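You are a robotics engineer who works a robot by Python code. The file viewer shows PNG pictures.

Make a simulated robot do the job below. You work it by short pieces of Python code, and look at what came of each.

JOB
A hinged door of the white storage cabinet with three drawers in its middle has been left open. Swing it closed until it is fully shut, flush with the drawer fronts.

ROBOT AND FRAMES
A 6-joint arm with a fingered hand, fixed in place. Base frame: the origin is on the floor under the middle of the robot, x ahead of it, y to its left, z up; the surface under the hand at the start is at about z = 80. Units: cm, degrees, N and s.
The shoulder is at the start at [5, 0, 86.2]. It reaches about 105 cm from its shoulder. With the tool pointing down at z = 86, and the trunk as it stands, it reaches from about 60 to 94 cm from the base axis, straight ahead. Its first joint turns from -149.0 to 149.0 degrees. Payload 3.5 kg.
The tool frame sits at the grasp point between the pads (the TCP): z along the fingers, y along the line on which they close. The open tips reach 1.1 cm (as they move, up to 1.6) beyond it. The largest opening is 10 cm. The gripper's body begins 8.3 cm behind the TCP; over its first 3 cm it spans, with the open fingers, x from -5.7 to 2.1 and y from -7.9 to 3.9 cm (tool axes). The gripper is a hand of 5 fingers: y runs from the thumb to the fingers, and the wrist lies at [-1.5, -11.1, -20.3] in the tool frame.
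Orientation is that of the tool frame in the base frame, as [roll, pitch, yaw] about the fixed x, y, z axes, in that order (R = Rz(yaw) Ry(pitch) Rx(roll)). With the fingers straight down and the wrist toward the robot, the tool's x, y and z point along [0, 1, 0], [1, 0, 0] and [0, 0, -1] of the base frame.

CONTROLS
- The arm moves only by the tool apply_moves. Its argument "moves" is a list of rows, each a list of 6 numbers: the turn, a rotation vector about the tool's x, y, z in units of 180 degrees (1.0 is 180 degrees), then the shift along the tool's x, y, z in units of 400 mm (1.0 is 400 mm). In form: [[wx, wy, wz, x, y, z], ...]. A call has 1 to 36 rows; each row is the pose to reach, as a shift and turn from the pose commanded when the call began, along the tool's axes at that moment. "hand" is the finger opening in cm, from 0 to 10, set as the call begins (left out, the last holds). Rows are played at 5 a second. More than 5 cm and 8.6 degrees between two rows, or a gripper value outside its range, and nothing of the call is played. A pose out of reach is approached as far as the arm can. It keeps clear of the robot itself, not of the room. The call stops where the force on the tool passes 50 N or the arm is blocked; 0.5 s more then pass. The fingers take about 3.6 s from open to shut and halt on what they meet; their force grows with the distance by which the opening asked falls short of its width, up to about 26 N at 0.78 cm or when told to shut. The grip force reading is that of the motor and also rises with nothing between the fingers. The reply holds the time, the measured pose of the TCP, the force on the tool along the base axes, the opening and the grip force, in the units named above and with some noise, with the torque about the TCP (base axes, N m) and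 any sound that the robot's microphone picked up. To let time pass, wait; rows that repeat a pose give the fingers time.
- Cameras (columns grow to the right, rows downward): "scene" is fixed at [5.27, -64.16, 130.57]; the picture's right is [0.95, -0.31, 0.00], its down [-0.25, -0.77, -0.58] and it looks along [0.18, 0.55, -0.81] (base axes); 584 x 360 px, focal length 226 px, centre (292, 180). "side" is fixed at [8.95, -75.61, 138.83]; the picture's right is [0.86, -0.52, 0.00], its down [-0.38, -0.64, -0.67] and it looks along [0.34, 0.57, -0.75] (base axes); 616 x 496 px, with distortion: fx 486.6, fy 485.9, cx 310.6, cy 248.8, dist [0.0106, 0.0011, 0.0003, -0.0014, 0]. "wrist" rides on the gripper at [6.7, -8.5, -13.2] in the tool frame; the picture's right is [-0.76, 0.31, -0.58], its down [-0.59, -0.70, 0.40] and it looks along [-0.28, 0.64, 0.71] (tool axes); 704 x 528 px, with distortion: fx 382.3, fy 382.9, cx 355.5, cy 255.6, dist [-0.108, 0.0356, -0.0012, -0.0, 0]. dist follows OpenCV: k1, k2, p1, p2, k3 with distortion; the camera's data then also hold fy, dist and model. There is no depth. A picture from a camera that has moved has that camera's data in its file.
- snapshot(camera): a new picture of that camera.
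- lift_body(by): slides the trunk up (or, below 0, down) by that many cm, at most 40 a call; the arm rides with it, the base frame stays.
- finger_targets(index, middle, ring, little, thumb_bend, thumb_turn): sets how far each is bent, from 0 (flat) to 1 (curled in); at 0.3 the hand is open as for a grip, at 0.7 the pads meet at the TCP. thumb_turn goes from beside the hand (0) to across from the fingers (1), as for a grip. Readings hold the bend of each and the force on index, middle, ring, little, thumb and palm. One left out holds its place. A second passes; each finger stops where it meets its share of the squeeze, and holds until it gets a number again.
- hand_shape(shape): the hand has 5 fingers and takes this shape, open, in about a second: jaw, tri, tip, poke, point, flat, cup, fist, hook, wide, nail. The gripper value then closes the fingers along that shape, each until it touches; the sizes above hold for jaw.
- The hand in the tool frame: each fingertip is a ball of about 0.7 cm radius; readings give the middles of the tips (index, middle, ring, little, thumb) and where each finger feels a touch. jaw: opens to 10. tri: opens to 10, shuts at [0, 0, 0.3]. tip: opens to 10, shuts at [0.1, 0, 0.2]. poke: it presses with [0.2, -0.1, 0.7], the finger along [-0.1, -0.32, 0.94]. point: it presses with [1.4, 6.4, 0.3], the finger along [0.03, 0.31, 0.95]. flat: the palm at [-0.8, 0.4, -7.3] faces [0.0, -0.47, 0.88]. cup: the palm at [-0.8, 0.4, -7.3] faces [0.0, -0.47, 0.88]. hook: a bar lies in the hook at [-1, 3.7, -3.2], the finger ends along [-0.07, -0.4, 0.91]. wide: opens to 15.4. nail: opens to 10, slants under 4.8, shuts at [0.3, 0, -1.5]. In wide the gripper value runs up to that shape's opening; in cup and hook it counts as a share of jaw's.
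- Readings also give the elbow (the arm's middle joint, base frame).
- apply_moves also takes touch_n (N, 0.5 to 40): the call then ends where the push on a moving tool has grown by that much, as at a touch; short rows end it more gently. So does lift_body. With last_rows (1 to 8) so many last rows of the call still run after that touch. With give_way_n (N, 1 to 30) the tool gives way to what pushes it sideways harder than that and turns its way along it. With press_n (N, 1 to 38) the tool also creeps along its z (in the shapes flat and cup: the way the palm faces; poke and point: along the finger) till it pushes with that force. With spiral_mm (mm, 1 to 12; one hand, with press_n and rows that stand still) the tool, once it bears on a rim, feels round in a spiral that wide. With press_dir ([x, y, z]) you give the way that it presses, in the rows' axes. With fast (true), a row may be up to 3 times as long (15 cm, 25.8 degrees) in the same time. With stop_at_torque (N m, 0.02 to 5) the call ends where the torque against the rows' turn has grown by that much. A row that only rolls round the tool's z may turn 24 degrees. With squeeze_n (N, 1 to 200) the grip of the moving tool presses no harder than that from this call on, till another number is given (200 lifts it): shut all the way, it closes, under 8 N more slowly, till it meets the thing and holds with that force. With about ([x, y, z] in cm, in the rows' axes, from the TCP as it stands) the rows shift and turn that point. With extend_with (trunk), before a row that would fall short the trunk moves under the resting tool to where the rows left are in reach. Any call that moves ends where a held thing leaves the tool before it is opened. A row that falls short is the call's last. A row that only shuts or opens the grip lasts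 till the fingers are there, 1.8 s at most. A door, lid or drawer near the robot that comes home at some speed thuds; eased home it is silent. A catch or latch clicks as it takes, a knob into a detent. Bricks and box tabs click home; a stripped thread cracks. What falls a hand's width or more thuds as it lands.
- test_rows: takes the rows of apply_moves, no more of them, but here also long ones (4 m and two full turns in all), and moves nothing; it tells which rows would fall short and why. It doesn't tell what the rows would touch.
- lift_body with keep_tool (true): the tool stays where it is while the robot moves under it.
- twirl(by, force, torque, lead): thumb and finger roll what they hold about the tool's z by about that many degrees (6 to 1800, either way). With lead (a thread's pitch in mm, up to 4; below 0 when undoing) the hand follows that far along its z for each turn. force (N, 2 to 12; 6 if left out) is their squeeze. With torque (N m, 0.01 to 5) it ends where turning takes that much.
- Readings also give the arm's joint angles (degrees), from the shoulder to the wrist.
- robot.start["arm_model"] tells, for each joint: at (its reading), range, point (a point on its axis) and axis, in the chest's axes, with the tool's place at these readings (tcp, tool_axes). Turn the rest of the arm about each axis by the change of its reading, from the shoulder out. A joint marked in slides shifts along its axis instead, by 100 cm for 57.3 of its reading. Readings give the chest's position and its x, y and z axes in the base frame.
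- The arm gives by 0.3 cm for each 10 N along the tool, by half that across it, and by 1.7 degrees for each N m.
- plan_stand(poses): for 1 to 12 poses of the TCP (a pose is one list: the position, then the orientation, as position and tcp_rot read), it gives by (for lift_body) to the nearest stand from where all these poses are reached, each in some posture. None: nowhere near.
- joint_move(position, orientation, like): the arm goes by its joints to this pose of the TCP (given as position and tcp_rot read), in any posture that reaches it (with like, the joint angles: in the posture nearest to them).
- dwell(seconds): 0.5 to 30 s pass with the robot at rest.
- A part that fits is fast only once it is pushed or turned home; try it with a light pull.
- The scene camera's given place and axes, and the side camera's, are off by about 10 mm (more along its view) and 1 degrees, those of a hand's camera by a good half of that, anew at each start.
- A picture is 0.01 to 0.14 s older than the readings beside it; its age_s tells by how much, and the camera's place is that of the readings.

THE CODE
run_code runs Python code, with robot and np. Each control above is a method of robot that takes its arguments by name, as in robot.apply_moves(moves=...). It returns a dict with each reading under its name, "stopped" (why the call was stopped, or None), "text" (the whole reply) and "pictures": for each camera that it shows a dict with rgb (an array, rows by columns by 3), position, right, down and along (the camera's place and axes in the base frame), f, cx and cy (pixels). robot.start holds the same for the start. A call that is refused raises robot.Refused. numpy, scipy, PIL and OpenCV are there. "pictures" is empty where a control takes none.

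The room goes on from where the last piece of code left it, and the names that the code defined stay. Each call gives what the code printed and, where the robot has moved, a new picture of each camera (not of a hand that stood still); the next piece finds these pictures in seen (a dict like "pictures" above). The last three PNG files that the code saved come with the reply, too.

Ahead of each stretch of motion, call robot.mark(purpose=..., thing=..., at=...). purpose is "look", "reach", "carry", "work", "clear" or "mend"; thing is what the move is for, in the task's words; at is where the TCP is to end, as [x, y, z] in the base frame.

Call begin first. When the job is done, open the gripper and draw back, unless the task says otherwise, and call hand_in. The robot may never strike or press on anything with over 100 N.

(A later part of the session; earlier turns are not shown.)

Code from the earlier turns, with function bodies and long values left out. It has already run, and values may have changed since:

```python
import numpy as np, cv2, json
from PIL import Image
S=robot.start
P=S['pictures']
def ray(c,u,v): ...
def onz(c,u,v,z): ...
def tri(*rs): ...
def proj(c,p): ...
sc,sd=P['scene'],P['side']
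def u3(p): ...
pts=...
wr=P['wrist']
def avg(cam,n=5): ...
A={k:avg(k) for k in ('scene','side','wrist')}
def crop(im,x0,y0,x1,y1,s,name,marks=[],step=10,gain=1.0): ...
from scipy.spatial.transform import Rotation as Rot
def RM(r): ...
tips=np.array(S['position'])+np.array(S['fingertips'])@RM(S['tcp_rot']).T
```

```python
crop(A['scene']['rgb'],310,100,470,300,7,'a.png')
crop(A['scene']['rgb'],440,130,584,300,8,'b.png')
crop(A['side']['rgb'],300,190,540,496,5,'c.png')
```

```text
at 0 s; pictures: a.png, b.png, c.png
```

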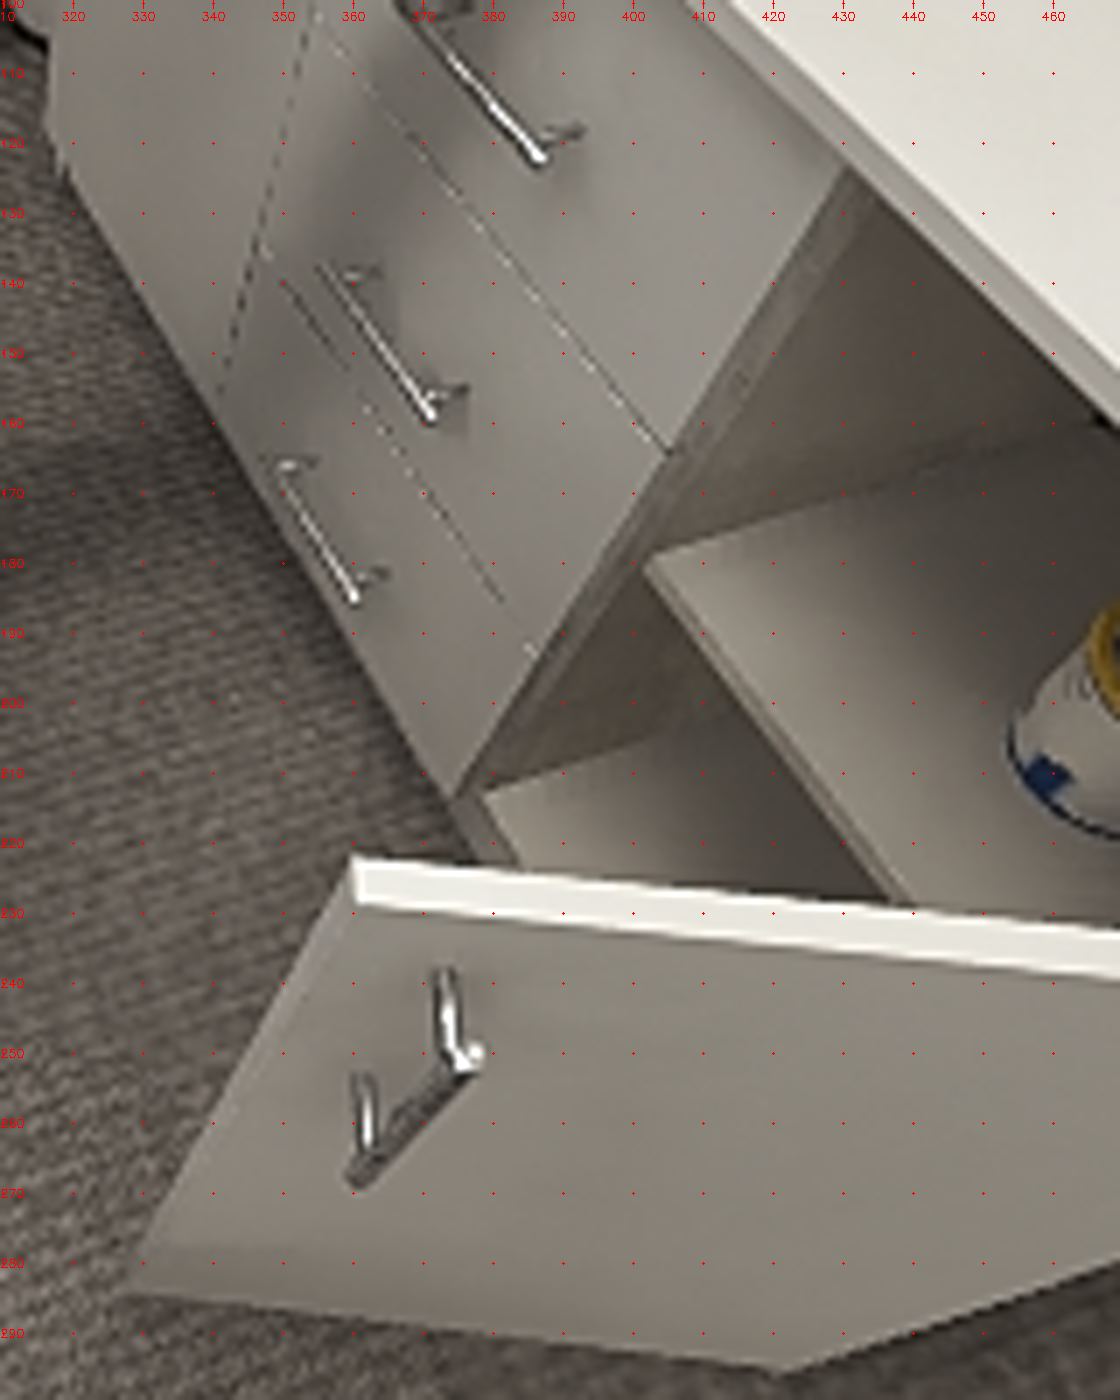

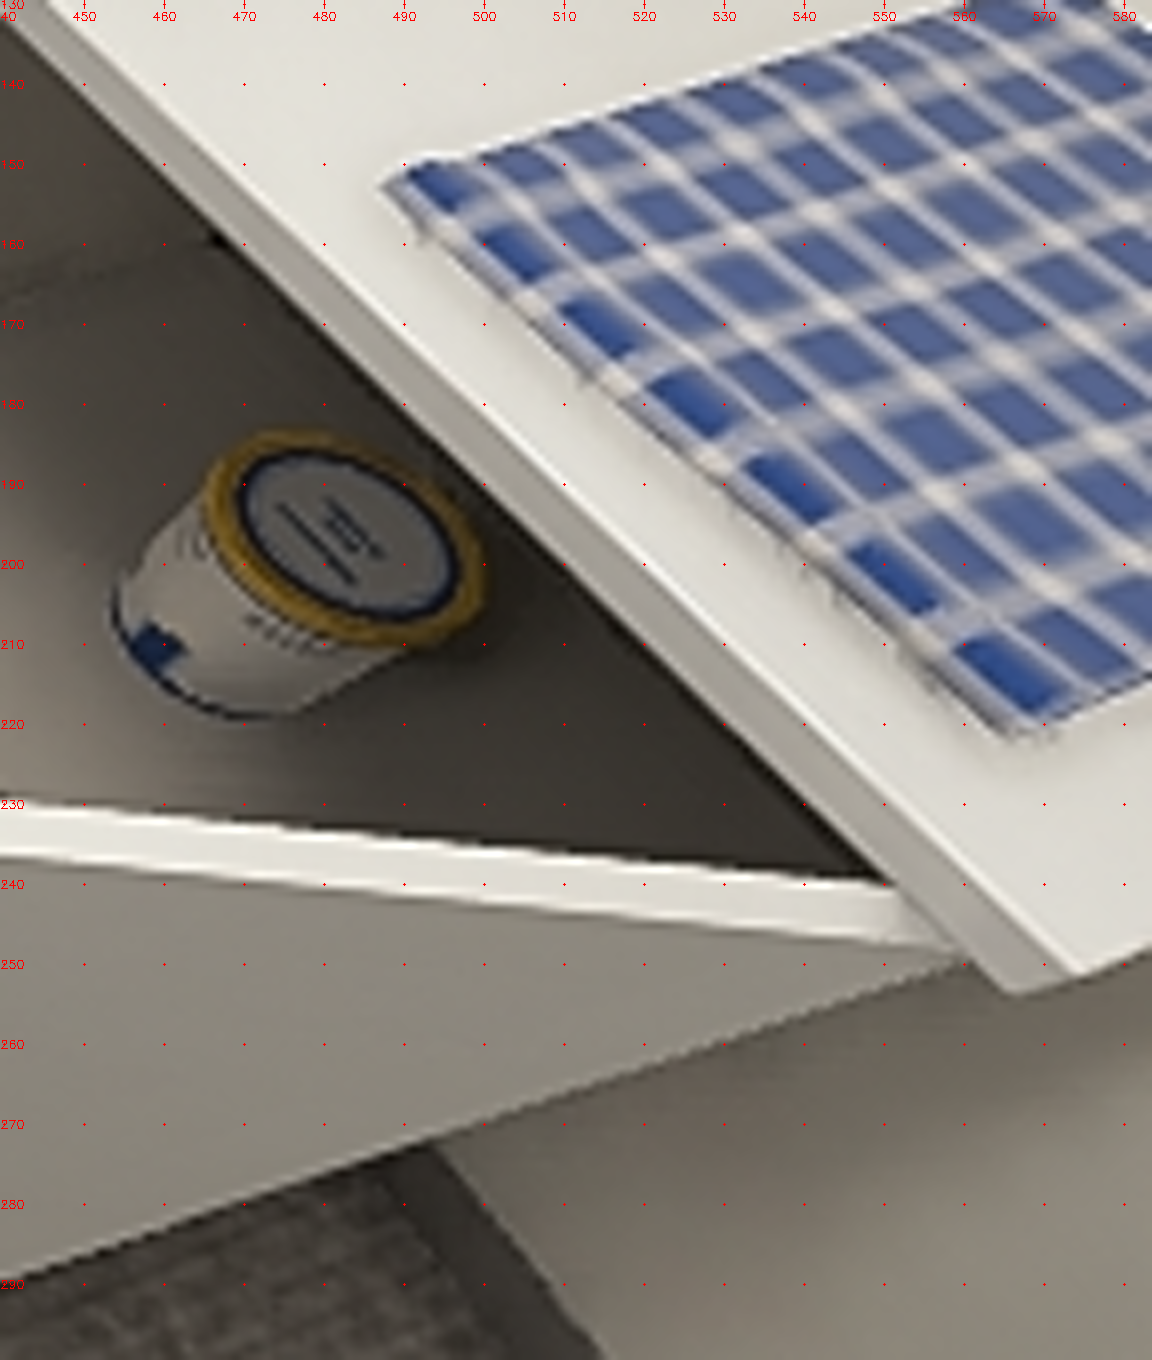

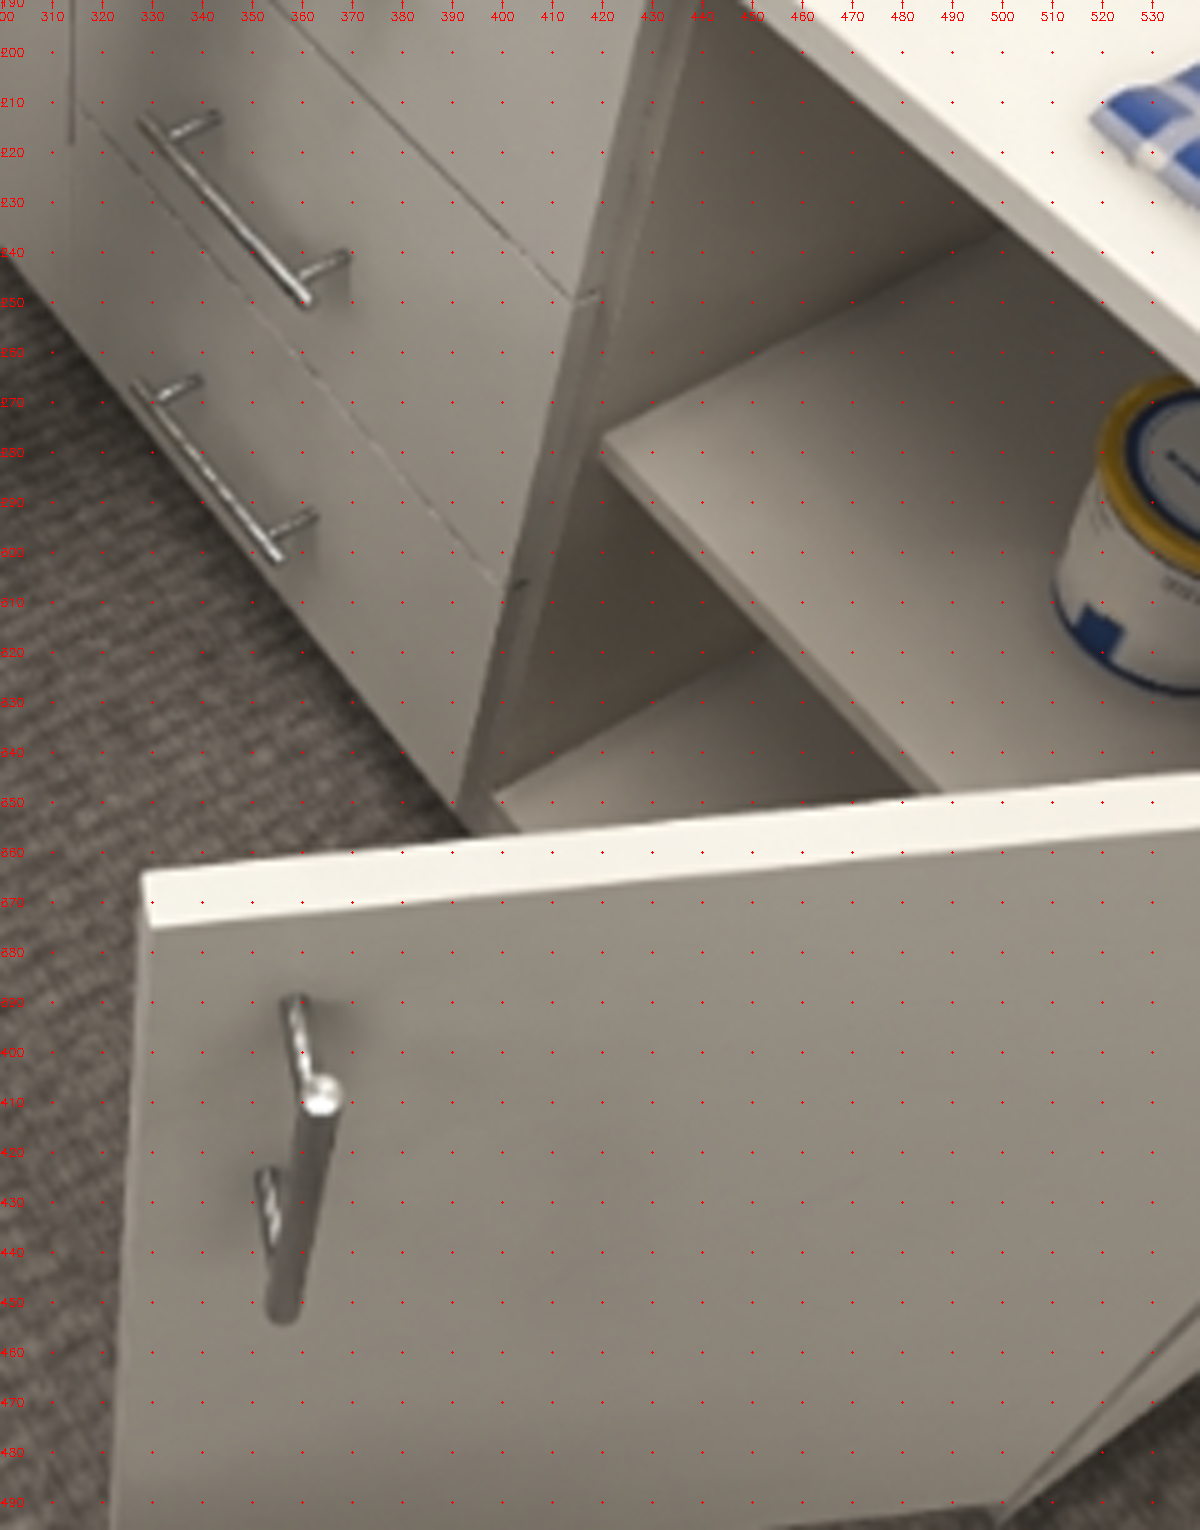

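```python
from scipy.optimize import least_squares
def adj(c,d):
    c=dict(c); R=Rot.from_rotvec(np.radians(d[3:6])).as_matrix()
    c['position']=np.array(c['position'])+d[:3]
    for k in ('right','down','along'): c[k]=R@np.array(c[k])
    return c
init=dict(xf=68,yaw=0,yR=-22,yL=20,z12=55,z23=32,zb=8,zt=77,hx=68,hy=-67,th=63,W=44,t=1.8,xc=66.5,zc=80,yc=-69,so=4,hz1=66,hz2=43,hz3=20,hyc=-1,hl=8,hp=6.4,dr=39,dzt=72,dzb=56)
names=list(init)
def model(g):
    def C(x,y,z): return np.array([x-np.radians(g['yaw'])*y,y,z])
    th=np.radians(g['th']); u=np.array([-np.sin(th),np.cos(th),0]); n=np.array([-np.cos(th),-np.sin(th),0])
    def D(r,o,z): return np.array([g['hx'],g['hy'],z])+r*u+o*n
    return C,D
def res(x,verb=False):
    cs=[adj(sc,x[:6]),adj(sd,x[6:12]),adj(wr,x[12:18])]
    g=dict(zip(names,x[18:])); C,D=model(g); r=[]
    def ob(p,a=None,b=None,w=None,s=.7):
        for c,o,k in zip(cs,(a,b,w),(1,1,2.5)):
            if o is not None:
                e=proj(c,p)-o; r.extend(e/s/k)
                if verb: print(p,o,e)
    def line(p,q,ci,o,s=.7):
        a,d=ray(cs[ci],*o); n=np.cross(p-a,q-a); n/=np.linalg.norm(n); e=n@d*cs[ci]['f']; r.append(e/s)
        if verb: print('line',ci,o,e)
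    ob(tips[0],(427.3,50.4),(407.5,58.8),(371,234));ob(tips[1],(430.2,53.8),(412.8,63.5),(391,254));ob(tips[2],(433.8,54.6),(418.3,64.7),(417,268));ob(tips[3],(439,50.6),(423.3,58.5));ob(tips[4],(401.3,57.7),(367.3,74.8),(293,459),s=1)
    xf=g['xf']
    ob(C(xf,g['yR'],g['z12']),(405.2,164.2),(414.2,250.3));ob(C(xf,g['yR'],g['z23']),(386.5,194),(400.5,307.8));ob(C(xf,g['yR'],g['zb']),(374.3,213.5),(390.8,352))
    ob(C(xf,g['yL'],g['z12']),(354.2,101.5),(314,149.5));ob(C(xf,g['yL'],g['z23']),(346.3,133.5),(314,208.5))
    for z,a,b,c,d in ((g['hz1'],(386.8,122.4),(368.7,182.3),(392,118.3),(377.3,173.3)),(g['hz2'],(371.4,159.2),(361.2,250),(376,155),(368.7,241)),(g['hz3'],(360.3,185.3),(355.6,301.2),(364.3,181.3),(362.3,292.6))):
        ob(C(xf-g['so'],g['hyc']-g['hl'],z),a,b); ob(C(xf,g['hyc']-g['hp'],z),c,d)
    ob(C(xf-g['so'],g['hyc']+g['hl'],g['hz1']),(366.5,99.5),(330.3,146),(44,467))
    ob(C(xf,g['hyc']+g['hp'],g['hz1']),(376.5,100.3),(347,145.5))
    ob(C(xf,g['hyc']+g['hp'],g['hz2']),(363.5,138),(343,212.8))
    ob(C(xf,g['hyc']+g['hp'],g['hz3']),(354.5,165.3),(339.3,265.6))
    for z,sg,o in ((g['hz1'],1,(91,450)),(g['hz1'],-1,(242,513)),(g['hz2'],-1,(175,494)),(g['hz3'],-1,(146,483))):
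        line(C(xf,g['hyc']+sg*g['hp'],z),C(xf-4,g['hyc']+sg*g['hp'],z),2,o,1.5)
    line(C(xf-g['so'],0,g['hz1']),C(xf-g['so'],10,g['hz1']),2,(170,521),1.5)
    ob(D(g['W'],0,g['zt']),(360.6,228.5),(329.7,375.2));ob(D(g['W'],-g['t'],g['zt']),(360,221.8),(328,364.2))
    ob(D(g['W'],0,g['zb']),(328,283.8),s=1.2);ob(D(0,0,g['zb']),(421.5,296),(498.5,490.5),s=1.2);ob(D(0,0,g['zt']),(562,248.7),s=1.5)
    line(D(0,0,g['zt']),D(40,0,g['zt']),1,(539,355.2));line(D(0,0,g['zt']),D(40,0,g['zt']),0,(500,242.5));line(D(0,-g['t'],g['zt']),D(40,-g['t'],g['zt']),1,(539,343.7))
    ob(D(g['dr'],g['so'],g['dzt']),(376.7,250.4),(363.8,408.6));ob(D(g['dr'],g['so'],g['dzb']),(360.7,267.8),(356,451.5))
    ob(C(g['xc'],g['yc'],g['zc']),(574,251.3))
    for ci,o in ((0,(357,46)),(0,(444.5,129.5)),(0,(510,190)),(1,(297.5,56.5)),(1,(470,199.5)),(1,(539,256)),(2,(0,375)),(2,(305,527))):
        line(C(g['xc'],0,g['zc']),C(g['xc'],10,g['zc']),ci,o,1 if ci<2 else 2.5)
    r.append((g['zc']-80)/.5); r.append((g['dzt']-g['dzb']-2*g['hl'])/.3)
    r.extend(x[:12]/1.); r.extend(x[12:18]/.6)
    # shoulder axis
    line(np.array([5,-10,86.3]),np.array([5,0,86.3]),0,(234.2,118),1.5);line(np.array([5,-10,86.3]),np.array([5,0,86.3]),1,(77.2,215.5),2)
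    return np.array(r)
x0=np.r_[np.zeros(18),[init[k] for k in names]]
sol=least_squares(res,x0,loss='soft_l1')
cov=np.linalg.inv(sol.jac.T@sol.jac)
print(sol.x[:18].reshape(3,6)); G=dict(zip(names,sol.x[18:]))
print({k:(round(v,2),round(s,2)) for (k,v),s in zip(G.items(),np.sqrt(np.diag(cov))[18:])})
print(np.abs(res(sol.x)).max(),res(sol.x).std())
SC,SD=adj(sc,sol.x[:6]),adj(sd,sol.x[6:12])
```

```text
[[-0.12 -0.95 -0.7  -0.44  1.2  -0.42]
 [-0.64 -0.15  1.07  0.18  0.08  0.  ]
 [-0.13 -0.07  0.25 -0.24  0.11 -0.42]]
{'xf': (np.float64(68.17), np.float64(0.18)), 'yaw': (np.float64(-0.14), np.float64(0.39)), 'yR': (np.float64(-23.06), np.float64(0.22)), 'yL': (np.float64(22.48), np.float64(0.34)), 'z12': (np.float64(54.7), np.float64(0.32)), 'z23': (np.float64(31.32), np.float64(0.48)), 'zb': (np.float64(8.18), np.float64(0.79)), 'zt': (np.float64(78.14), np.float64(0.46)), 'hx': (np.float64(67.32), np.float64(0.63)), 'hy': (np.float64(-68.56), np.float64(0.33)), 'th': (np.float64(64.94), np.float64(0.41)), 'W': (np.float64(44.65), np.float64(0.42)), 't': (np.float64(1.75), np.float64(0.11)), 'xc': (np.float64(67.12), np.float64(0.15)), 'zc': (np.float64(79.95), np.float64(0.23)), 'yc': (np.float64(-69.78), np.float64(0.33)), 'so': (np.float64(3.7), np.float64(0.12)), 'hz1': (np.float64(66.18), np.float64(0.21)), 'hz2': (np.float64(42.64), np.float64(0.36)), 'hz3': (np.float64(19.14), np.float64(0.54)), 'hyc': (np.float64(0.03), np.float64(0.16)), 'hl': (np.float64(8.22), np.float64(0.09)), 'hp': (np.float64(6.4), np.float64(0.07)), 'dr': (np.float64(40.23), np.float64(0.4)), 'dzt': (np.float64(74.58), np.float64(0.62)), 'dzb': (np.float64(58.06), np.float64(0.69))}
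1.1968605271996091 0.35134252861937415
at 0 s; pictures: none, as the robot has not moved
```

```python
H=np.array([67.7,-68.5])
R0=np.array([[0,1,0],[1,0,0],[0,0,-1.]])
def ori(az,tilt): return Rot.from_euler('z',az,degrees=True).as_matrix()@Rot.from_euler('y',-tilt,degrees=True).as_matrix()@R0
def un(th):
    t=np.radians(th); return np.array([-np.sin(t),np.cos(t),0]),np.array([-np.cos(t),-np.sin(t),0])
def doorpose(th,off,r=29,z=71):
    u,n=un(th); s=np.clip(th/65,0,1)
    return np.r_[H,z]+r*u+off*n, ori(2+s*22,45-s*17)
def rows_from(p0,Rc,poses):
    return [np.r_[Rot.from_matrix(Rc.T@R).as_rotvec()/np.pi,Rc.T@(p-p0)/40].tolist() for p,R in poses]
def steps(p0,Rc,poses):
    L=[(p0,Rc)]+poses
    return np.array([[np.linalg.norm(b[0]-a[0]),np.degrees(Rot.from_matrix(a[1].T@b[1]).magnitude())] for a,b in zip(L,L[1:])])
SH=np.array([5,0,86.3])
def boxd(q,lo,hi): return np.linalg.norm(np.maximum(0,np.maximum(np.array(lo)-q,q-np.array(hi))),axis=-1)
def clear(p,R,th):
    w=p+R@[-1.5,-11.1,-20.3]; u,n=un(th); a=(w-SH)/np.linalg.norm(w-SH)
    parts={'arm':(SH+np.linspace(0,1,40)[:,None]*(w-SH),5.5),'cam':((p+R@[6.7,-8.5,-13.2])[None],3.2),
      'palm':(p+np.array([[-1.5,-8,-16],[-1.5,-5,-12],[-1.5,-1,-9.5],[0,-4,-8]])@R.T,4),'fing':(p+np.array([[.6,1.7,.4],[-1.1,1.7,.6],[-4.3,1.7,-1.2],[0,-1.8,.5],[1.2,3.4,-3.6],[1.2,2.6,-8],[-4.5,2,-8]])@R.T,.8)}
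    out={}
    for k,(q,rad) in parts.items():
        d=q-np.r_[H,0]; l=np.c_[d@u,d@n,d[:,2]]
        out[k]=np.array([boxd(l,[0,-1.8,8],[45,0,78]).min(),boxd(l,[39.7,0,58],[41,4.4,74.6]).min(),boxd(q,[67.1,-70,77.8],[110,70,81]).min()]).__sub__(rad).round(1).tolist()
    return w.round(0),round(np.linalg.norm(w-SH),1),round(np.degrees(np.arccos(a@R@[0,.602,.798]))),out
p0=np.array(S['position']);Rc=RM(S['tcp_rot'])
pe,Re=doorpose(65,6.5)
def bez(Ps,t):
    Ps=np.array(Ps,float)
    while len(Ps)>1: Ps=Ps[:-1]*(1-t)+Ps[1:]*t
    return Ps[0]
def prof(N,a=4,b=5):
    v=np.minimum(1,np.minimum((np.arange(N)+.7)/a,(N-np.arange(N)-.4)/b)); return np.cumsum(v)/v.sum()
ctrl=[p0,[72,-25,89],[55,-55,91],[pe[0]-.5,pe[1]-3,92],pe]
T=np.linspace(0,1,400);B=np.array([bez(ctrl,t) for t in T]);L=np.r_[0,np.cumsum(np.linalg.norm(np.diff(B,axis=0),axis=1))];print(L[-1])
app=[(bez(ctrl,np.interp(s*L[-1],L,T)),ori(24*s**1.5,28*s)) for s in prof(24)]
print(steps(p0,Rc,app).max(0))
for p,R in app[::2]+app[-1:]: print(p,*clear(p,R,65))
print()
for th in (65,55,45,35,25,15,5,0): 
    p,R=doorpose(th,2.5);print(th,p,*clear(p,R,th))
print(robot.test_rows(moves=rows_from(p0,Rc,app+[doorpose(th,2.5) for th in (65,55,45,35,25,15,5,0,-3)]))['text'])
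```

```text
86.36945999037863
[4.36 2.19]
[74.22  0.36 87.88] [ 63.  -1. 108.] 62.0 73 {'arm': [44.5, 49.1, 21.3], 'cam': [66.5, 69.6, 16.9], 'palm': [59.7, 63.8, 10.9], 'fing': [60.4, 65.9, 5.5]}
[73.58 -4.39 88.1 ] [ 62.  -6. 108.] 61.2 72 {'arm': [43.0, 47.5, 21.6], 'cam': [62.0, 65.3, 17.0], 'palm': [55.3, 59.8, 11.0], 'fing': [56.0, 62.2, 5.7]}
[ 71.76 -12.57  88.51] [ 59. -14. 108.] 60.0 71 {'arm': [39.6, 43.9, 22.4], 'cam': [54.0, 57.6, 17.4], 'palm': [47.6, 52.6, 11.2], 'fing': [48.1, 55.5, 6.1]}
[ 69.09 -20.86  88.93] [ 56. -23. 108.] 59.6 71 {'arm': [35.2, 39.4, 23.5], 'cam': [45.6, 49.6, 18.5], 'palm': [39.6, 45.4, 11.6], 'fing': [40.0, 48.2, 6.4]}
[ 65.74 -28.91  89.29] [ 51. -32. 107.] 60.0 73 {'arm': [30.3, 34.3, 25.1], 'cam': [37.4, 41.7, 20.3], 'palm': [31.7, 38.4, 12.8], 'fing': [32.1, 41.1, 7.2]}
[ 61.77 -36.67  89.52] [ 47. -40. 107.] 61.5 76 {'arm': [25.2, 29.3, 27.4], 'cam': [29.8, 34.2, 22.9], 'palm': [24.3, 31.7, 14.9], 'fing': [24.5, 34.2, 8.2]}
[ 57.21 -44.11  89.46] [ 42. -48. 106.] 63.8 81 {'arm': [20.7, 24.8, 30.2], 'cam': [23.0, 27.6, 26.3], 'palm': [17.9, 25.8, 17.7], 'fing': [17.5, 27.8, 10.7]}
[ 52.07 -51.12  88.82] [ 36. -56. 105.] 66.8 87 {'arm': [17.1, 21.4, 33.6], 'cam': [18.0, 22.2, 30.3], 'palm': [13.5, 21.0, 20.8], 'fing': [10.9, 22.2, 14.4]}
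[ 46.38 -57.41  86.88] [ 30. -64. 102.] 70.1 92 {'arm': [14.6, 19.0, 37.2], 'cam': [15.0, 18.3, 34.7], 'palm': [11.2, 17.2, 24.4], 'fing': [7.0, 17.6, 18.8]}
[ 40.99 -61.79  81.85] [ 24. -69.  96.] 72.6 97 {'arm': [11.7, 15.5, 40.0], 'cam': [12.5, 13.4, 38.6], 'palm': [9.8, 12.1, 27.5], 'fing': [4.7, 12.4, 23.0]}
[ 38.85 -62.55  75.16] [ 22. -71.  88.] 73.1 99 {'arm': [8.4, 11.4, 40.4], 'cam': [10.0, 8.5, 40.1], 'palm': [8.3, 7.5, 28.5], 'fing': [4.3, 9.9, 24.9]}
[ 38.66 -62.21  71.52] [ 22. -71.  84.] 73.3 99 {'arm': [6.7, 9.1, 40.1], 'cam': [9.3, 6.3, 40.5], 'palm': [7.6, 5.9, 28.7], 'fing': [4.0, 9.5, 25.4]}
[ 38.67 -62.14  71.  ] [ 22. -71.  84.] 73.3 99 {'arm': [6.5, 8.8, 40.1], 'cam': [9.3, 6.0, 40.5], 'palm': [7.6, 5.8, 28.7], 'fing': [3.9, 9.5, 25.5]}

65 [ 40.36 -58.51  71.  ] [ 23. -68.  84.] 70.2 97 {'arm': [4.9, 7.2, 38.4], 'cam': [5.3, 2.9, 38.8], 'palm': [3.6, 3.1, 27.0], 'fing': [-0.1, 9.0, 23.8]}
55 [ 42.51 -53.91  71.  ] [ 24. -62.  83.] 65.4 92 {'arm': [7.8, 8.5, 37.2], 'cam': [7.1, 3.8, 36.9], 'palm': [4.1, 3.9, 25.4], 'fing': [-0.0, 9.0, 22.0]}
45 [ 45.43 -49.76  71.  ] [ 26. -57.  82.] 61.3 86 {'arm': [11.4, 10.4, 35.2], 'cam': [8.9, 5.0, 34.2], 'palm': [4.6, 4.7, 23.0], 'fing': [-0.0, 8.9, 19.5]}
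35 [ 49.02 -46.18  71.  ] [ 29. -53.  81.] 58.1 78 {'arm': [15.3, 12.7, 32.5], 'cam': [10.5, 6.4, 30.7], 'palm': [5.0, 5.6, 19.9], 'fing': [-0.0, 8.9, 16.3]}
25 [ 53.18 -43.27  71.  ] [ 32. -49.  80.] 56.2 70 {'arm': [18.1, 15.0, 29.1], 'cam': [12.0, 7.7, 26.6], 'palm': [5.4, 6.5, 16.2], 'fing': [0.0, 8.9, 12.7]}
15 [ 57.78 -41.14  71.  ] [ 36. -45.  79.] 55.6 61 {'arm': [18.7, 16.7, 25.2], 'cam': [13.3, 9.1, 22.0], 'palm': [5.6, 7.4, 12.1], 'fing': [0.1, 8.8, 8.7]}
5 [ 62.68 -39.83  71.  ] [ 41. -43.  78.] 56.4 53 {'arm': [19.1, 18.1, 20.8], 'cam': [14.4, 10.5, 17.1], 'palm': [5.8, 8.4, 7.6], 'fing': [0.1, 8.8, 4.1]}
0 [ 65.2 -39.5  71. ] [ 43. -42.  78.] 57.2 49 {'arm': [19.1, 18.7, 18.5], 'cam': [14.9, 11.2, 14.6], 'palm': [5.9, 8.8, 5.3], 'fing': [0.0, 8.8, 2.0]}
would fall short: row 16, 17, 18, 19, 20, 21, 22, 23, 24, 25, 26, 27 (row 16: the arm would meet the robot's body; short by 1.0 cm and 0.0 degrees; another posture of the arm reaches the last pose; with extend_with the robot looks for a place from which the rows are in reach)
fingertips at the last pose, as now bent (base frame): [[70.6, -38.7, 75.0], [71.1, -40.4, 74.9], [70.9, -42.1, 75.2], [69.1, -43.6, 76.4], [62.9, -39.6, 66.8]]
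at 0 s; pictures: scene, wrist, side
```

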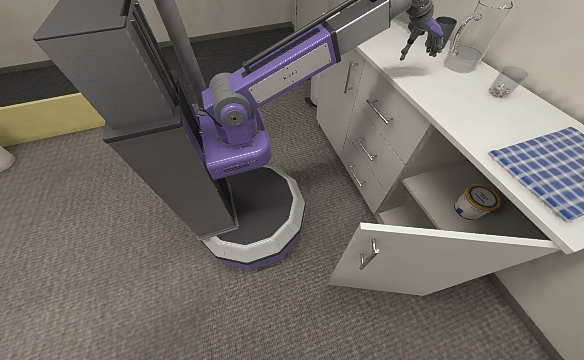

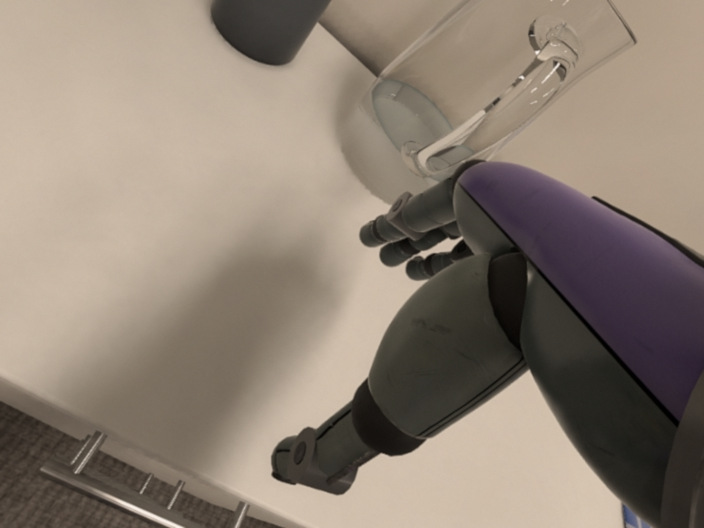

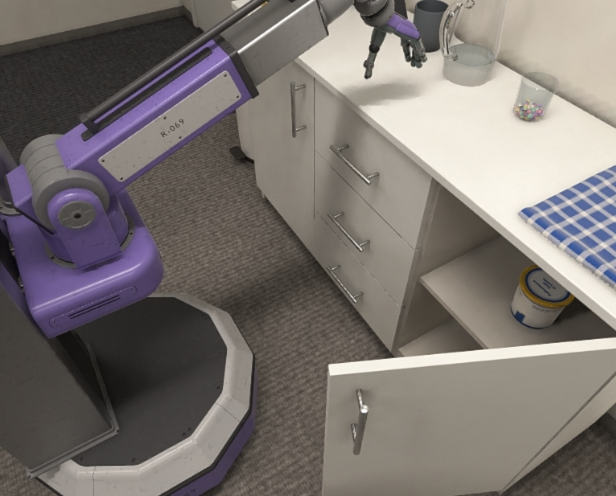

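```python
def T_(poses): return robot.test_rows(moves=rows_from(p0,Rc,poses))['text'].split('\n')[0]
def swing(a):
    Z=Rot.from_euler('z',-a,degrees=True).as_matrix(); return SH+Z@(p0-SH),Z@Rc
print(T_([swing(a) for a in range(5,95,5)]))
# wrist bend to the left with the arm at -40 deg
w=SH+Rot.from_euler('z',-40,degrees=True).apply([65,0,0])
for tilt in (-30,-10,10,28,50):
    azs=list(range(-40,90,10))
    print(tilt,T_([(w-ori(a,tilt)@[-1.5,-11.1,-20.3],ori(a,tilt)) for a in azs]))
```

```text
every row is in reach
-30 every row is in reach
-10 every row is in reach
10 would fall short: row 11, 12, 13 (row 11: the arm would meet the robot's body; short by 1.1 cm and 4.0 degrees; another posture of the arm reaches the last pose; with extend_with the robot looks for a place from which the rows are in reach)
28 would fall short: row 10, 11, 12, 13 (row 10: the arm would meet the robot's body; short by 0.5 cm and 2.0 degrees; the last pose is in reach with the trunk moved by 10.0 cm; with extend_with the robot looks for a place from which the rows are in reach)
50 would fall short: row 2, 11, 12, 13 (row 2: the arm can't take that pose from this posture; short by 3.6 cm and 9.0 degrees; the last pose is in reach with the trunk moved by 30.0 cm; with extend_with the robot looks for a place from which the rows are in reach)
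at 0 s; pictures: scene, wrist, side
```

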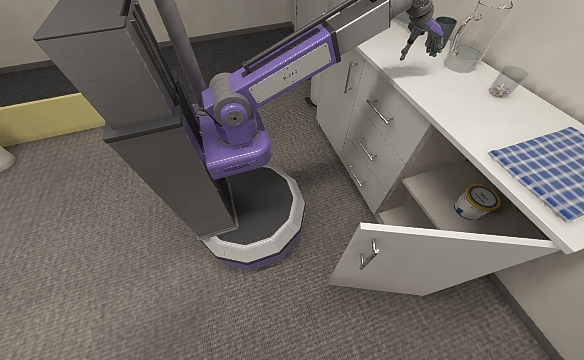

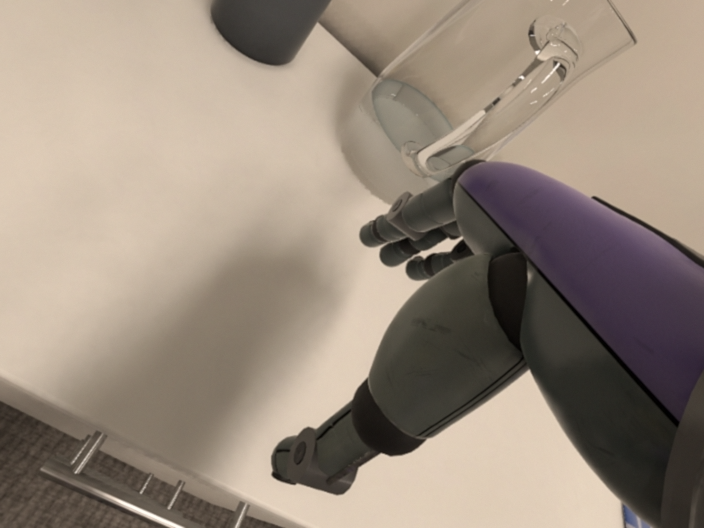

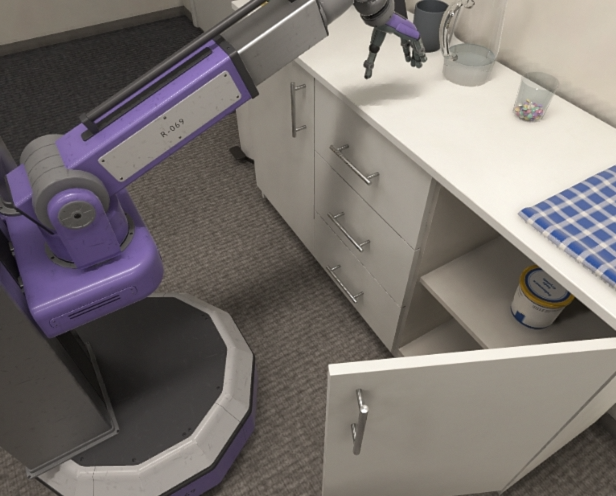

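```python
AX=np.array([0,.602,.798]);AX/=np.linalg.norm(AX)
def ori2(az,tilt,roll): return ori(az,tilt)@Rot.from_rotvec(AX*np.radians(roll)).as_matrix()
def doorpose(th,off,r=29,z=71):
    u,n=un(th); s=np.clip(th/65,0,1)
    return np.r_[H,z]+r*u+off*n, ori2(AZ1+s*(AZ0-AZ1),TL1+s*(TL0-TL1),ROLL)
for ROLL,AZ0,AZ1,TL0,TL1 in ((50,18,-4,28,42),(75,17,-7,25,40)):
    print('roll',ROLL)
    pe,Re=doorpose(65,5.5);print(pe,Re[:,2],Re[:,0],*clear(pe,Re,65))
    for th in (65,50,35,20,10,0): 
        p,R=doorpose(th,1.8);print(th,p,R.T@-un(th)[1],*clear(p,R,th))
    ctrl=[p0,[72,-25,89],[55,-55,91],[pe[0]-.5,pe[1]-3,92],pe]
    B=np.array([bez(ctrl,t) for t in T]);L=np.r_[0,np.cumsum(np.linalg.norm(np.diff(B,axis=0),axis=1))]
    app=[(bez(ctrl,np.interp(s*L[-1],L,T)),ori2(AZ0*s**1.5,TL0*s,ROLL*s)) for s in prof(24)]
    print(steps(p0,Rc,app).max(0))
    for p,R in app[::3]: print(p,*clear(p,R,65))
    print(T_(app+[doorpose(th,1.8) for th in (65,55,45,35,25,15,5,0,-3)]+[doorpose(0,4)]))
```

```text
roll 50
[ 39.09 -61.23  71.  ] [ 0.39  0.61 -0.69] [0.11 0.71 0.69] [ 21. -71.  82.] 72.8 93 {'arm': [6.2, 8.1, 40.8], 'cam': [8.8, 7.4, 37.0], 'palm': [7.5, 5.4, 28.8], 'fing': [3.9, 8.2, 25.5]}
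65 [ 40.66 -57.88  71.  ] [0.69 0.07 0.72] [ 22. -68.  82.] 69.9 92 {'arm': [4.5, 6.5, 39.2], 'cam': [5.6, 5.6, 35.5], 'palm': [3.8, 3.0, 27.3], 'fing': [0.2, 8.2, 24.0]}
50 [ 44.33 -51.24  71.  ] [0.61 0.23 0.76] [ 25. -59.  80.] 62.8 83 {'arm': [9.3, 8.8, 36.8], 'cam': [7.3, 6.1, 32.4], 'palm': [4.8, 4.3, 24.5], 'fing': [-0.1, 8.2, 20.8]}
35 [ 49.59 -45.78  71.  ] [0.51 0.37 0.77] [ 29. -52.  79.] 57.8 72 {'arm': [15.1, 12.2, 32.7], 'cam': [9.1, 7.1, 27.6], 'palm': [5.5, 5.6, 20.0], 'fing': [-0.3, 8.3, 16.0]}
20 [ 56.09 -41.86  71.  ] [0.38 0.5  0.77] [ 34. -46.  78.] 55.6 59 {'arm': [18.2, 15.3, 27.1], 'cam': [10.8, 8.5, 21.5], 'palm': [6.0, 7.0, 14.3], 'fing': [-0.4, 8.3, 10.1]}
10 [ 60.89 -40.25  71.  ] [0.29 0.58 0.76] [ 39. -44.  77.] 55.9 51 {'arm': [18.6, 16.8, 22.8], 'cam': [11.8, 9.6, 16.9], 'palm': [6.1, 7.9, 10.1], 'fing': [-0.5, 8.4, 5.9]}
0 [ 65.9 -39.5  71. ] [0.19 0.64 0.74] [ 43. -41.  76.] 57.4 42 {'arm': [18.8, 18.1, 18.2], 'cam': [12.7, 10.8, 12.0], 'palm': [5.8, 8.8, 5.7], 'fing': [-0.5, 8.5, 2.2]}
[4.32 2.62]
[74.22  0.37 87.88] [ 63.  -1. 108.] 62.0 73 {'arm': [44.5, 49.1, 21.3], 'cam': [66.6, 69.7, 16.9], 'palm': [59.7, 63.8, 10.9], 'fing': [60.4, 65.9, 5.5]}
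[72.83 -8.26 88.29] [ 61. -10. 108.] 60.4 71 {'arm': [41.4, 45.8, 21.9], 'cam': [58.5, 62.0, 17.5], 'palm': [51.4, 56.1, 11.1], 'fing': [51.9, 58.7, 5.9]}
[ 69.17 -20.67  88.92] [ 55. -23. 107.] 59.4 71 {'arm': [34.9, 39.0, 23.3], 'cam': [46.5, 50.7, 19.0], 'palm': [39.1, 44.8, 11.6], 'fing': [39.3, 48.2, 6.4]}
[ 63.98 -32.53  89.42] [ 49. -36. 107.] 60.4 74 {'arm': [27.2, 31.2, 25.9], 'cam': [35.1, 39.9, 21.8], 'palm': [27.7, 34.6, 13.6], 'fing': [27.0, 38.2, 7.2]}
[ 57.43 -43.71  89.47] [ 41. -49. 105.] 63.6 79 {'arm': [19.9, 24.0, 30.0], 'cam': [25.6, 30.5, 26.2], 'palm': [17.8, 25.7, 17.2], 'fing': [15.9, 28.4, 10.5]}
[ 49.55 -53.87  88.11] [ 32. -60. 102.] 68.2 86 {'arm': [14.9, 19.2, 35.2], 'cam': [19.5, 23.7, 31.7], 'palm': [12.0, 18.9, 22.1], 'fing': [8.6, 19.9, 16.4]}
[ 41.32 -61.03  81.79] [ 23. -69.  94.] 72.0 93 {'arm': [10.8, 14.5, 40.1], 'cam': [14.9, 16.7, 36.6], 'palm': [9.3, 11.7, 27.2], 'fing': [4.4, 11.9, 23.2]}
[ 39.1  -61.47  72.89] [ 21. -71.  84.] 72.7 93 {'arm': [6.9, 9.1, 40.8], 'cam': [9.7, 9.0, 37.1], 'palm': [7.7, 6.0, 28.8], 'fing': [4.1, 8.4, 25.4]}
every row is in reach
roll 75
[ 39.09 -61.23  71.  ] [ 0.43  0.74 -0.51] [0.36 0.38 0.85] [ 21. -71.  81.] 72.6 92 {'arm': [6.2, 8.1, 41.0], 'cam': [10.5, 9.5, 35.3], 'palm': [7.7, 5.6, 29.6], 'fing': [4.0, 8.2, 25.9]}
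65 [ 40.66 -57.88  71.  ] [ 0.5  -0.15  0.86] [ 22. -67.  81.] 69.7 90 {'arm': [4.6, 6.4, 39.5], 'cam': [7.4, 7.6, 33.8], 'palm': [4.0, 3.2, 28.1], 'fing': [0.3, 8.2, 24.3]}
50 [ 44.33 -51.24  71.  ] [0.47 0.02 0.88] [ 24. -59.  80.] 62.4 81 {'arm': [9.4, 8.8, 37.2], 'cam': [8.6, 8.1, 31.0], 'palm': [4.9, 4.4, 25.3], 'fing': [0.3, 8.1, 21.2]}
35 [ 49.59 -45.78  71.  ] [0.43 0.18 0.88] [ 29. -52.  79.] 57.2 70 {'arm': [15.1, 12.1, 33.1], 'cam': [9.9, 9.0, 26.5], 'palm': [5.6, 5.7, 21.0], 'fing': [0.1, 8.0, 16.3]}
20 [ 56.09 -41.86  71.  ] [0.36 0.34 0.87] [ 34. -46.  77.] 54.9 57 {'arm': [18.2, 15.1, 27.5], 'cam': [11.2, 10.1, 20.7], 'palm': [6.1, 7.0, 15.4], 'fing': [-0.1, 8.1, 10.6]}
10 [ 60.89 -40.25  71.  ] [0.31 0.44 0.84] [ 38. -43.  76.] 55.1 48 {'arm': [18.8, 16.4, 23.1], 'cam': [11.9, 11.1, 16.3], 'palm': [6.3, 7.9, 11.2], 'fing': [-0.3, 8.1, 7.1]}
0 [ 65.9 -39.5  71. ] [0.25 0.53 0.81] [ 43. -40.  76.] 56.6 39 {'arm': [19.0, 17.7, 18.5], 'cam': [12.5, 12.1, 11.6], 'palm': [6.4, 8.7, 6.8], 'fing': [-0.4, 8.1, 3.9]}
[4.32 3.66]
[74.22  0.37 87.88] [ 63.  -1. 108.] 62.0 73 {'arm': [44.5, 49.1, 21.3], 'cam': [66.6, 69.7, 16.9], 'palm': [59.7, 63.8, 10.9], 'fing': [60.4, 65.8, 5.5]}
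[72.83 -8.26 88.29] [ 61. -10. 108.] 60.5 72 {'arm': [41.3, 45.7, 21.9], 'cam': [58.7, 62.2, 17.7], 'palm': [51.2, 56.0, 11.1], 'fing': [51.8, 58.5, 5.9]}
[ 69.17 -20.67  88.92] [ 55. -24. 107.] 59.6 72 {'arm': [34.8, 38.9, 23.3], 'cam': [46.8, 51.2, 19.3], 'palm': [38.8, 44.6, 11.6], 'fing': [39.0, 47.7, 6.4]}
[ 63.98 -32.53  89.42] [ 49. -37. 106.] 60.7 74 {'arm': [27.0, 31.0, 25.8], 'cam': [35.7, 40.7, 22.1], 'palm': [27.0, 34.3, 13.6], 'fing': [26.5, 37.5, 7.0]}
[ 57.43 -43.71  89.47] [ 41. -49. 105.] 63.8 80 {'arm': [19.7, 23.8, 29.9], 'cam': [26.4, 31.8, 26.2], 'palm': [17.2, 25.6, 16.9], 'fing': [15.1, 28.4, 10.4]}
[ 49.55 -53.87  88.11] [ 32. -61. 102.] 68.3 87 {'arm': [14.7, 19.1, 35.2], 'cam': [20.9, 25.5, 31.3], 'palm': [11.9, 19.0, 21.9], 'fing': [7.4, 20.2, 16.5]}
[ 41.32 -61.03  81.79] [ 23. -69.  94.] 72.0 92 {'arm': [10.7, 14.4, 40.2], 'cam': [16.6, 18.6, 35.5], 'palm': [9.4, 11.7, 27.5], 'fing': [4.3, 12.1, 23.2]}
[ 39.1  -61.47  72.89] [ 21. -71.  83.] 72.5 92 {'arm': [6.9, 9.1, 41.0], 'cam': [11.5, 11.0, 35.5], 'palm': [7.8, 6.1, 29.5], 'fing': [4.2, 8.3, 25.6]}
every row is in reach
at 0 s; pictures: scene, wrist, side
```

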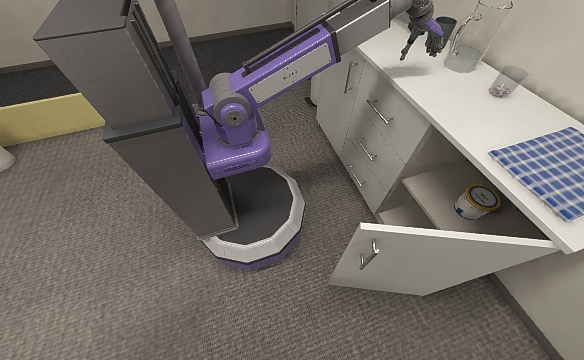

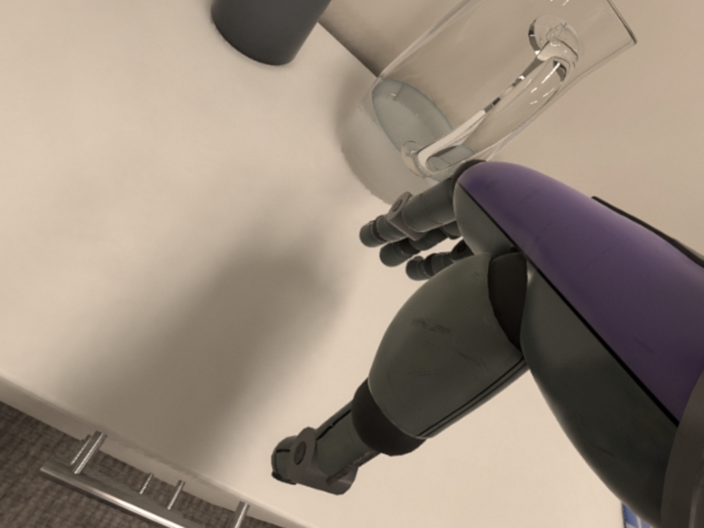

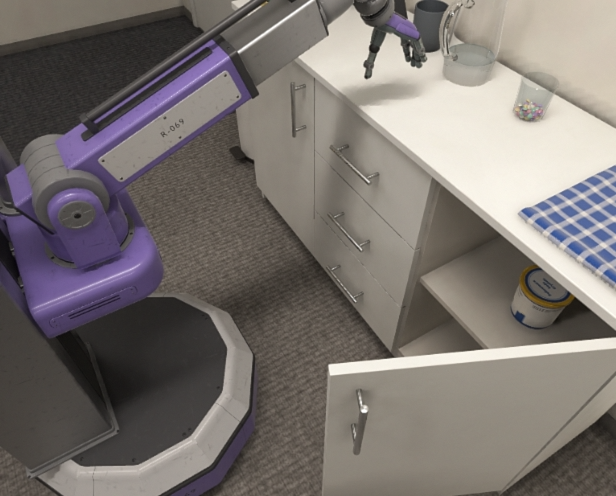

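```python
ROLL,AZ0,AZ1,TL0,TL1=68,17,-1,24,38
pe,Re=doorpose(65,5.2)
ctrl=[p0,[72,-25,89.5],[55,-55,91],[pe[0]-.5,pe[1]-3,92],pe]
B=np.array([bez(ctrl,t) for t in T]);L=np.r_[0,np.cumsum(np.linalg.norm(np.diff(B,axis=0),axis=1))]
app=[(bez(ctrl,np.interp(s*L[-1],L,T)),ori2(AZ0*s**1.5,TL0*s,ROLL*s)) for s in prof(25,4,7)]
t=T_(app+[doorpose(th,1.6) for th in (65,55,45,35,25,15,5,0,-3)]);print(t,steps(p0,Rc,app).max(0),clear(pe,Re,65))
if t.startswith('every'):
    robot.mark(purpose='reach',thing='open door of the white storage cabinet',at=pe.tolist())
    r=robot.apply_moves(moves=rows_from(p0,Rc,app),hand=1.5);print(r['text'])
    print(pe,Rot.from_matrix(Re).as_euler('xyz',degrees=True))
```

```text
every row is in reach [4.31 3.32] (array([ 21., -70.,  82.]), np.float64(72.3), 92, {'arm': [6.0, 8.0, 40.5], 'cam': [9.7, 8.9, 35.3], 'palm': [7.3, 5.3, 29.1], 'fing': [3.8, 8.1, 25.5]})
time: 6.0
position: [39.17, -60.9, 71.25]
tcp_rot: [-177.1, -54.1, 56.8]
ft_force: [0.4, -0.4, -0.5]
torque: [0.0, 0.01, 0.02]
width: 1.56
finger_force: 0.1
shape: jaw
bend: [0.65, 0.64, 0.64, 0.64, 0.65, 1.0]
finger forces: [0.0, 0.0, 0.0, 0.0, 0.0, 0.1]
fingertips: [[0.55, 1.38, 0.28], [-1.08, 1.38, 0.23], [-2.72, 1.56, 0.11], [-4.29, 1.74, -1.09], [0.03, -1.62, 0.31]]
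joint angles: [77.2, 86.8, 0.0, 13.8, 60.9, -92.0, -26.9]
elbow: [18.86, -60.41, 83.03]
joints allow a turn about the tool's z of: [100.0, -20.0]
trunk travel left (down, up): [-35.7, 35.3]
chest position: [-0.09, -0.17, 86.2]
chest axes: [[1.0, 0.0, 0.0001], [0.0, 1.0, 0.001], [-0.0001, -0.001, 1.0]]
[ 39.22 -60.96  71.  ] [-177.05  -54.21   56.83]
at 6 s; pictures: scene, wrist, side
```

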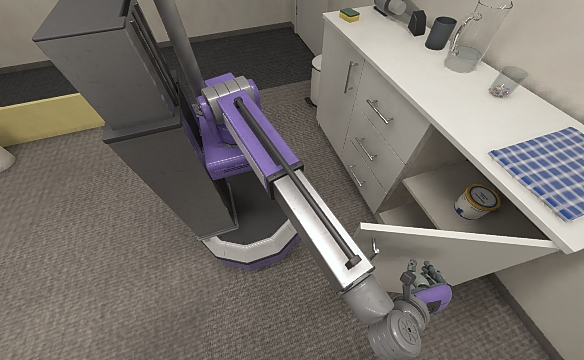

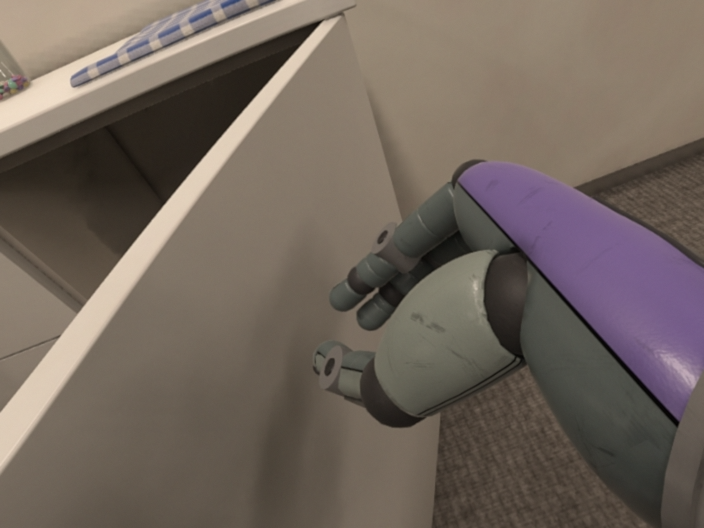

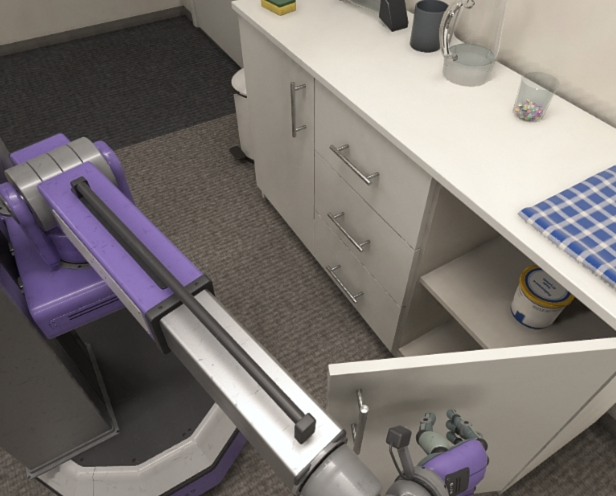

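```python
def overlay(pics,th,r=None):
    C,D=model({**G,'th':th,'hx':H[0],'hy':H[1]})
    for k,d,nm in (('scene',sol.x[:6],'a'),('side',sol.x[6:12],'b'),('wrist',np.zeros(6),'c')):
        c=adj(pics[k],d); im=cv2.resize(c['rgb'],None,fx=2,fy=2,interpolation=cv2.INTER_CUBIC)
        pts=[D(x,0,G['zt']) for x in np.linspace(0,45,16)]+[D(0,0,z) for z in range(8,78,5)]+[C(G['xc'],y,80) for y in range(-70,0,4)]+[C(G['xf'],G['yR'],z) for z in range(8,78,5)]
        if r: pts+=list(np.array(r['position'])+np.array(r['fingertips'])@RM(r['tcp_rot']).T)
        for p in pts:
            q=p-c['position']
            if q@c['along']>.5*np.linalg.norm(q): cv2.circle(im,tuple(int(v) for v in proj(c,p)*2+.5),2,(0,255,0),-1)
        Image.fromarray(im).save(nm+'.png')
overlay(seen,65,r)
pc,Rcur=pe,Re
# travel s (cm): first the gap to the door, then the arc
v=np.array([.7,1,1,.8,.6,.6,.7,.9,1.1,1.3]+[1.4]*15+[1.3,1.15,1,.85,.7,.55,.4])
gap=5.2-1.4; tot=gap+np.radians(65-5)*29
s=np.cumsum(v)*tot/v.sum(); print(tot/v.sum(),len(v))
push=[doorpose(65,5.2-x) if x<gap else doorpose(65-np.degrees((x-gap)/29),1.4) for x in s]
print(push[-1][0],steps(pc,Rcur,push).max(0))
print(robot.test_rows(moves=rows_from(pc,Rcur,push))['text'])
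```

```text
0.9584496208892379 32
[ 63.78 -39.73  71.  ] [1.34 0.93]
every row is in reach
fingertips at the last pose, as now bent (base frame): [[65.1, -40.4, 71.7], [64.7, -41.0, 70.2], [64.2, -41.8, 68.8], [63.1, -43.2, 68.0], [63.0, -38.4, 70.8]]
at 6 s; pictures: scene, wrist, side, a.png, b.png, c.png
```

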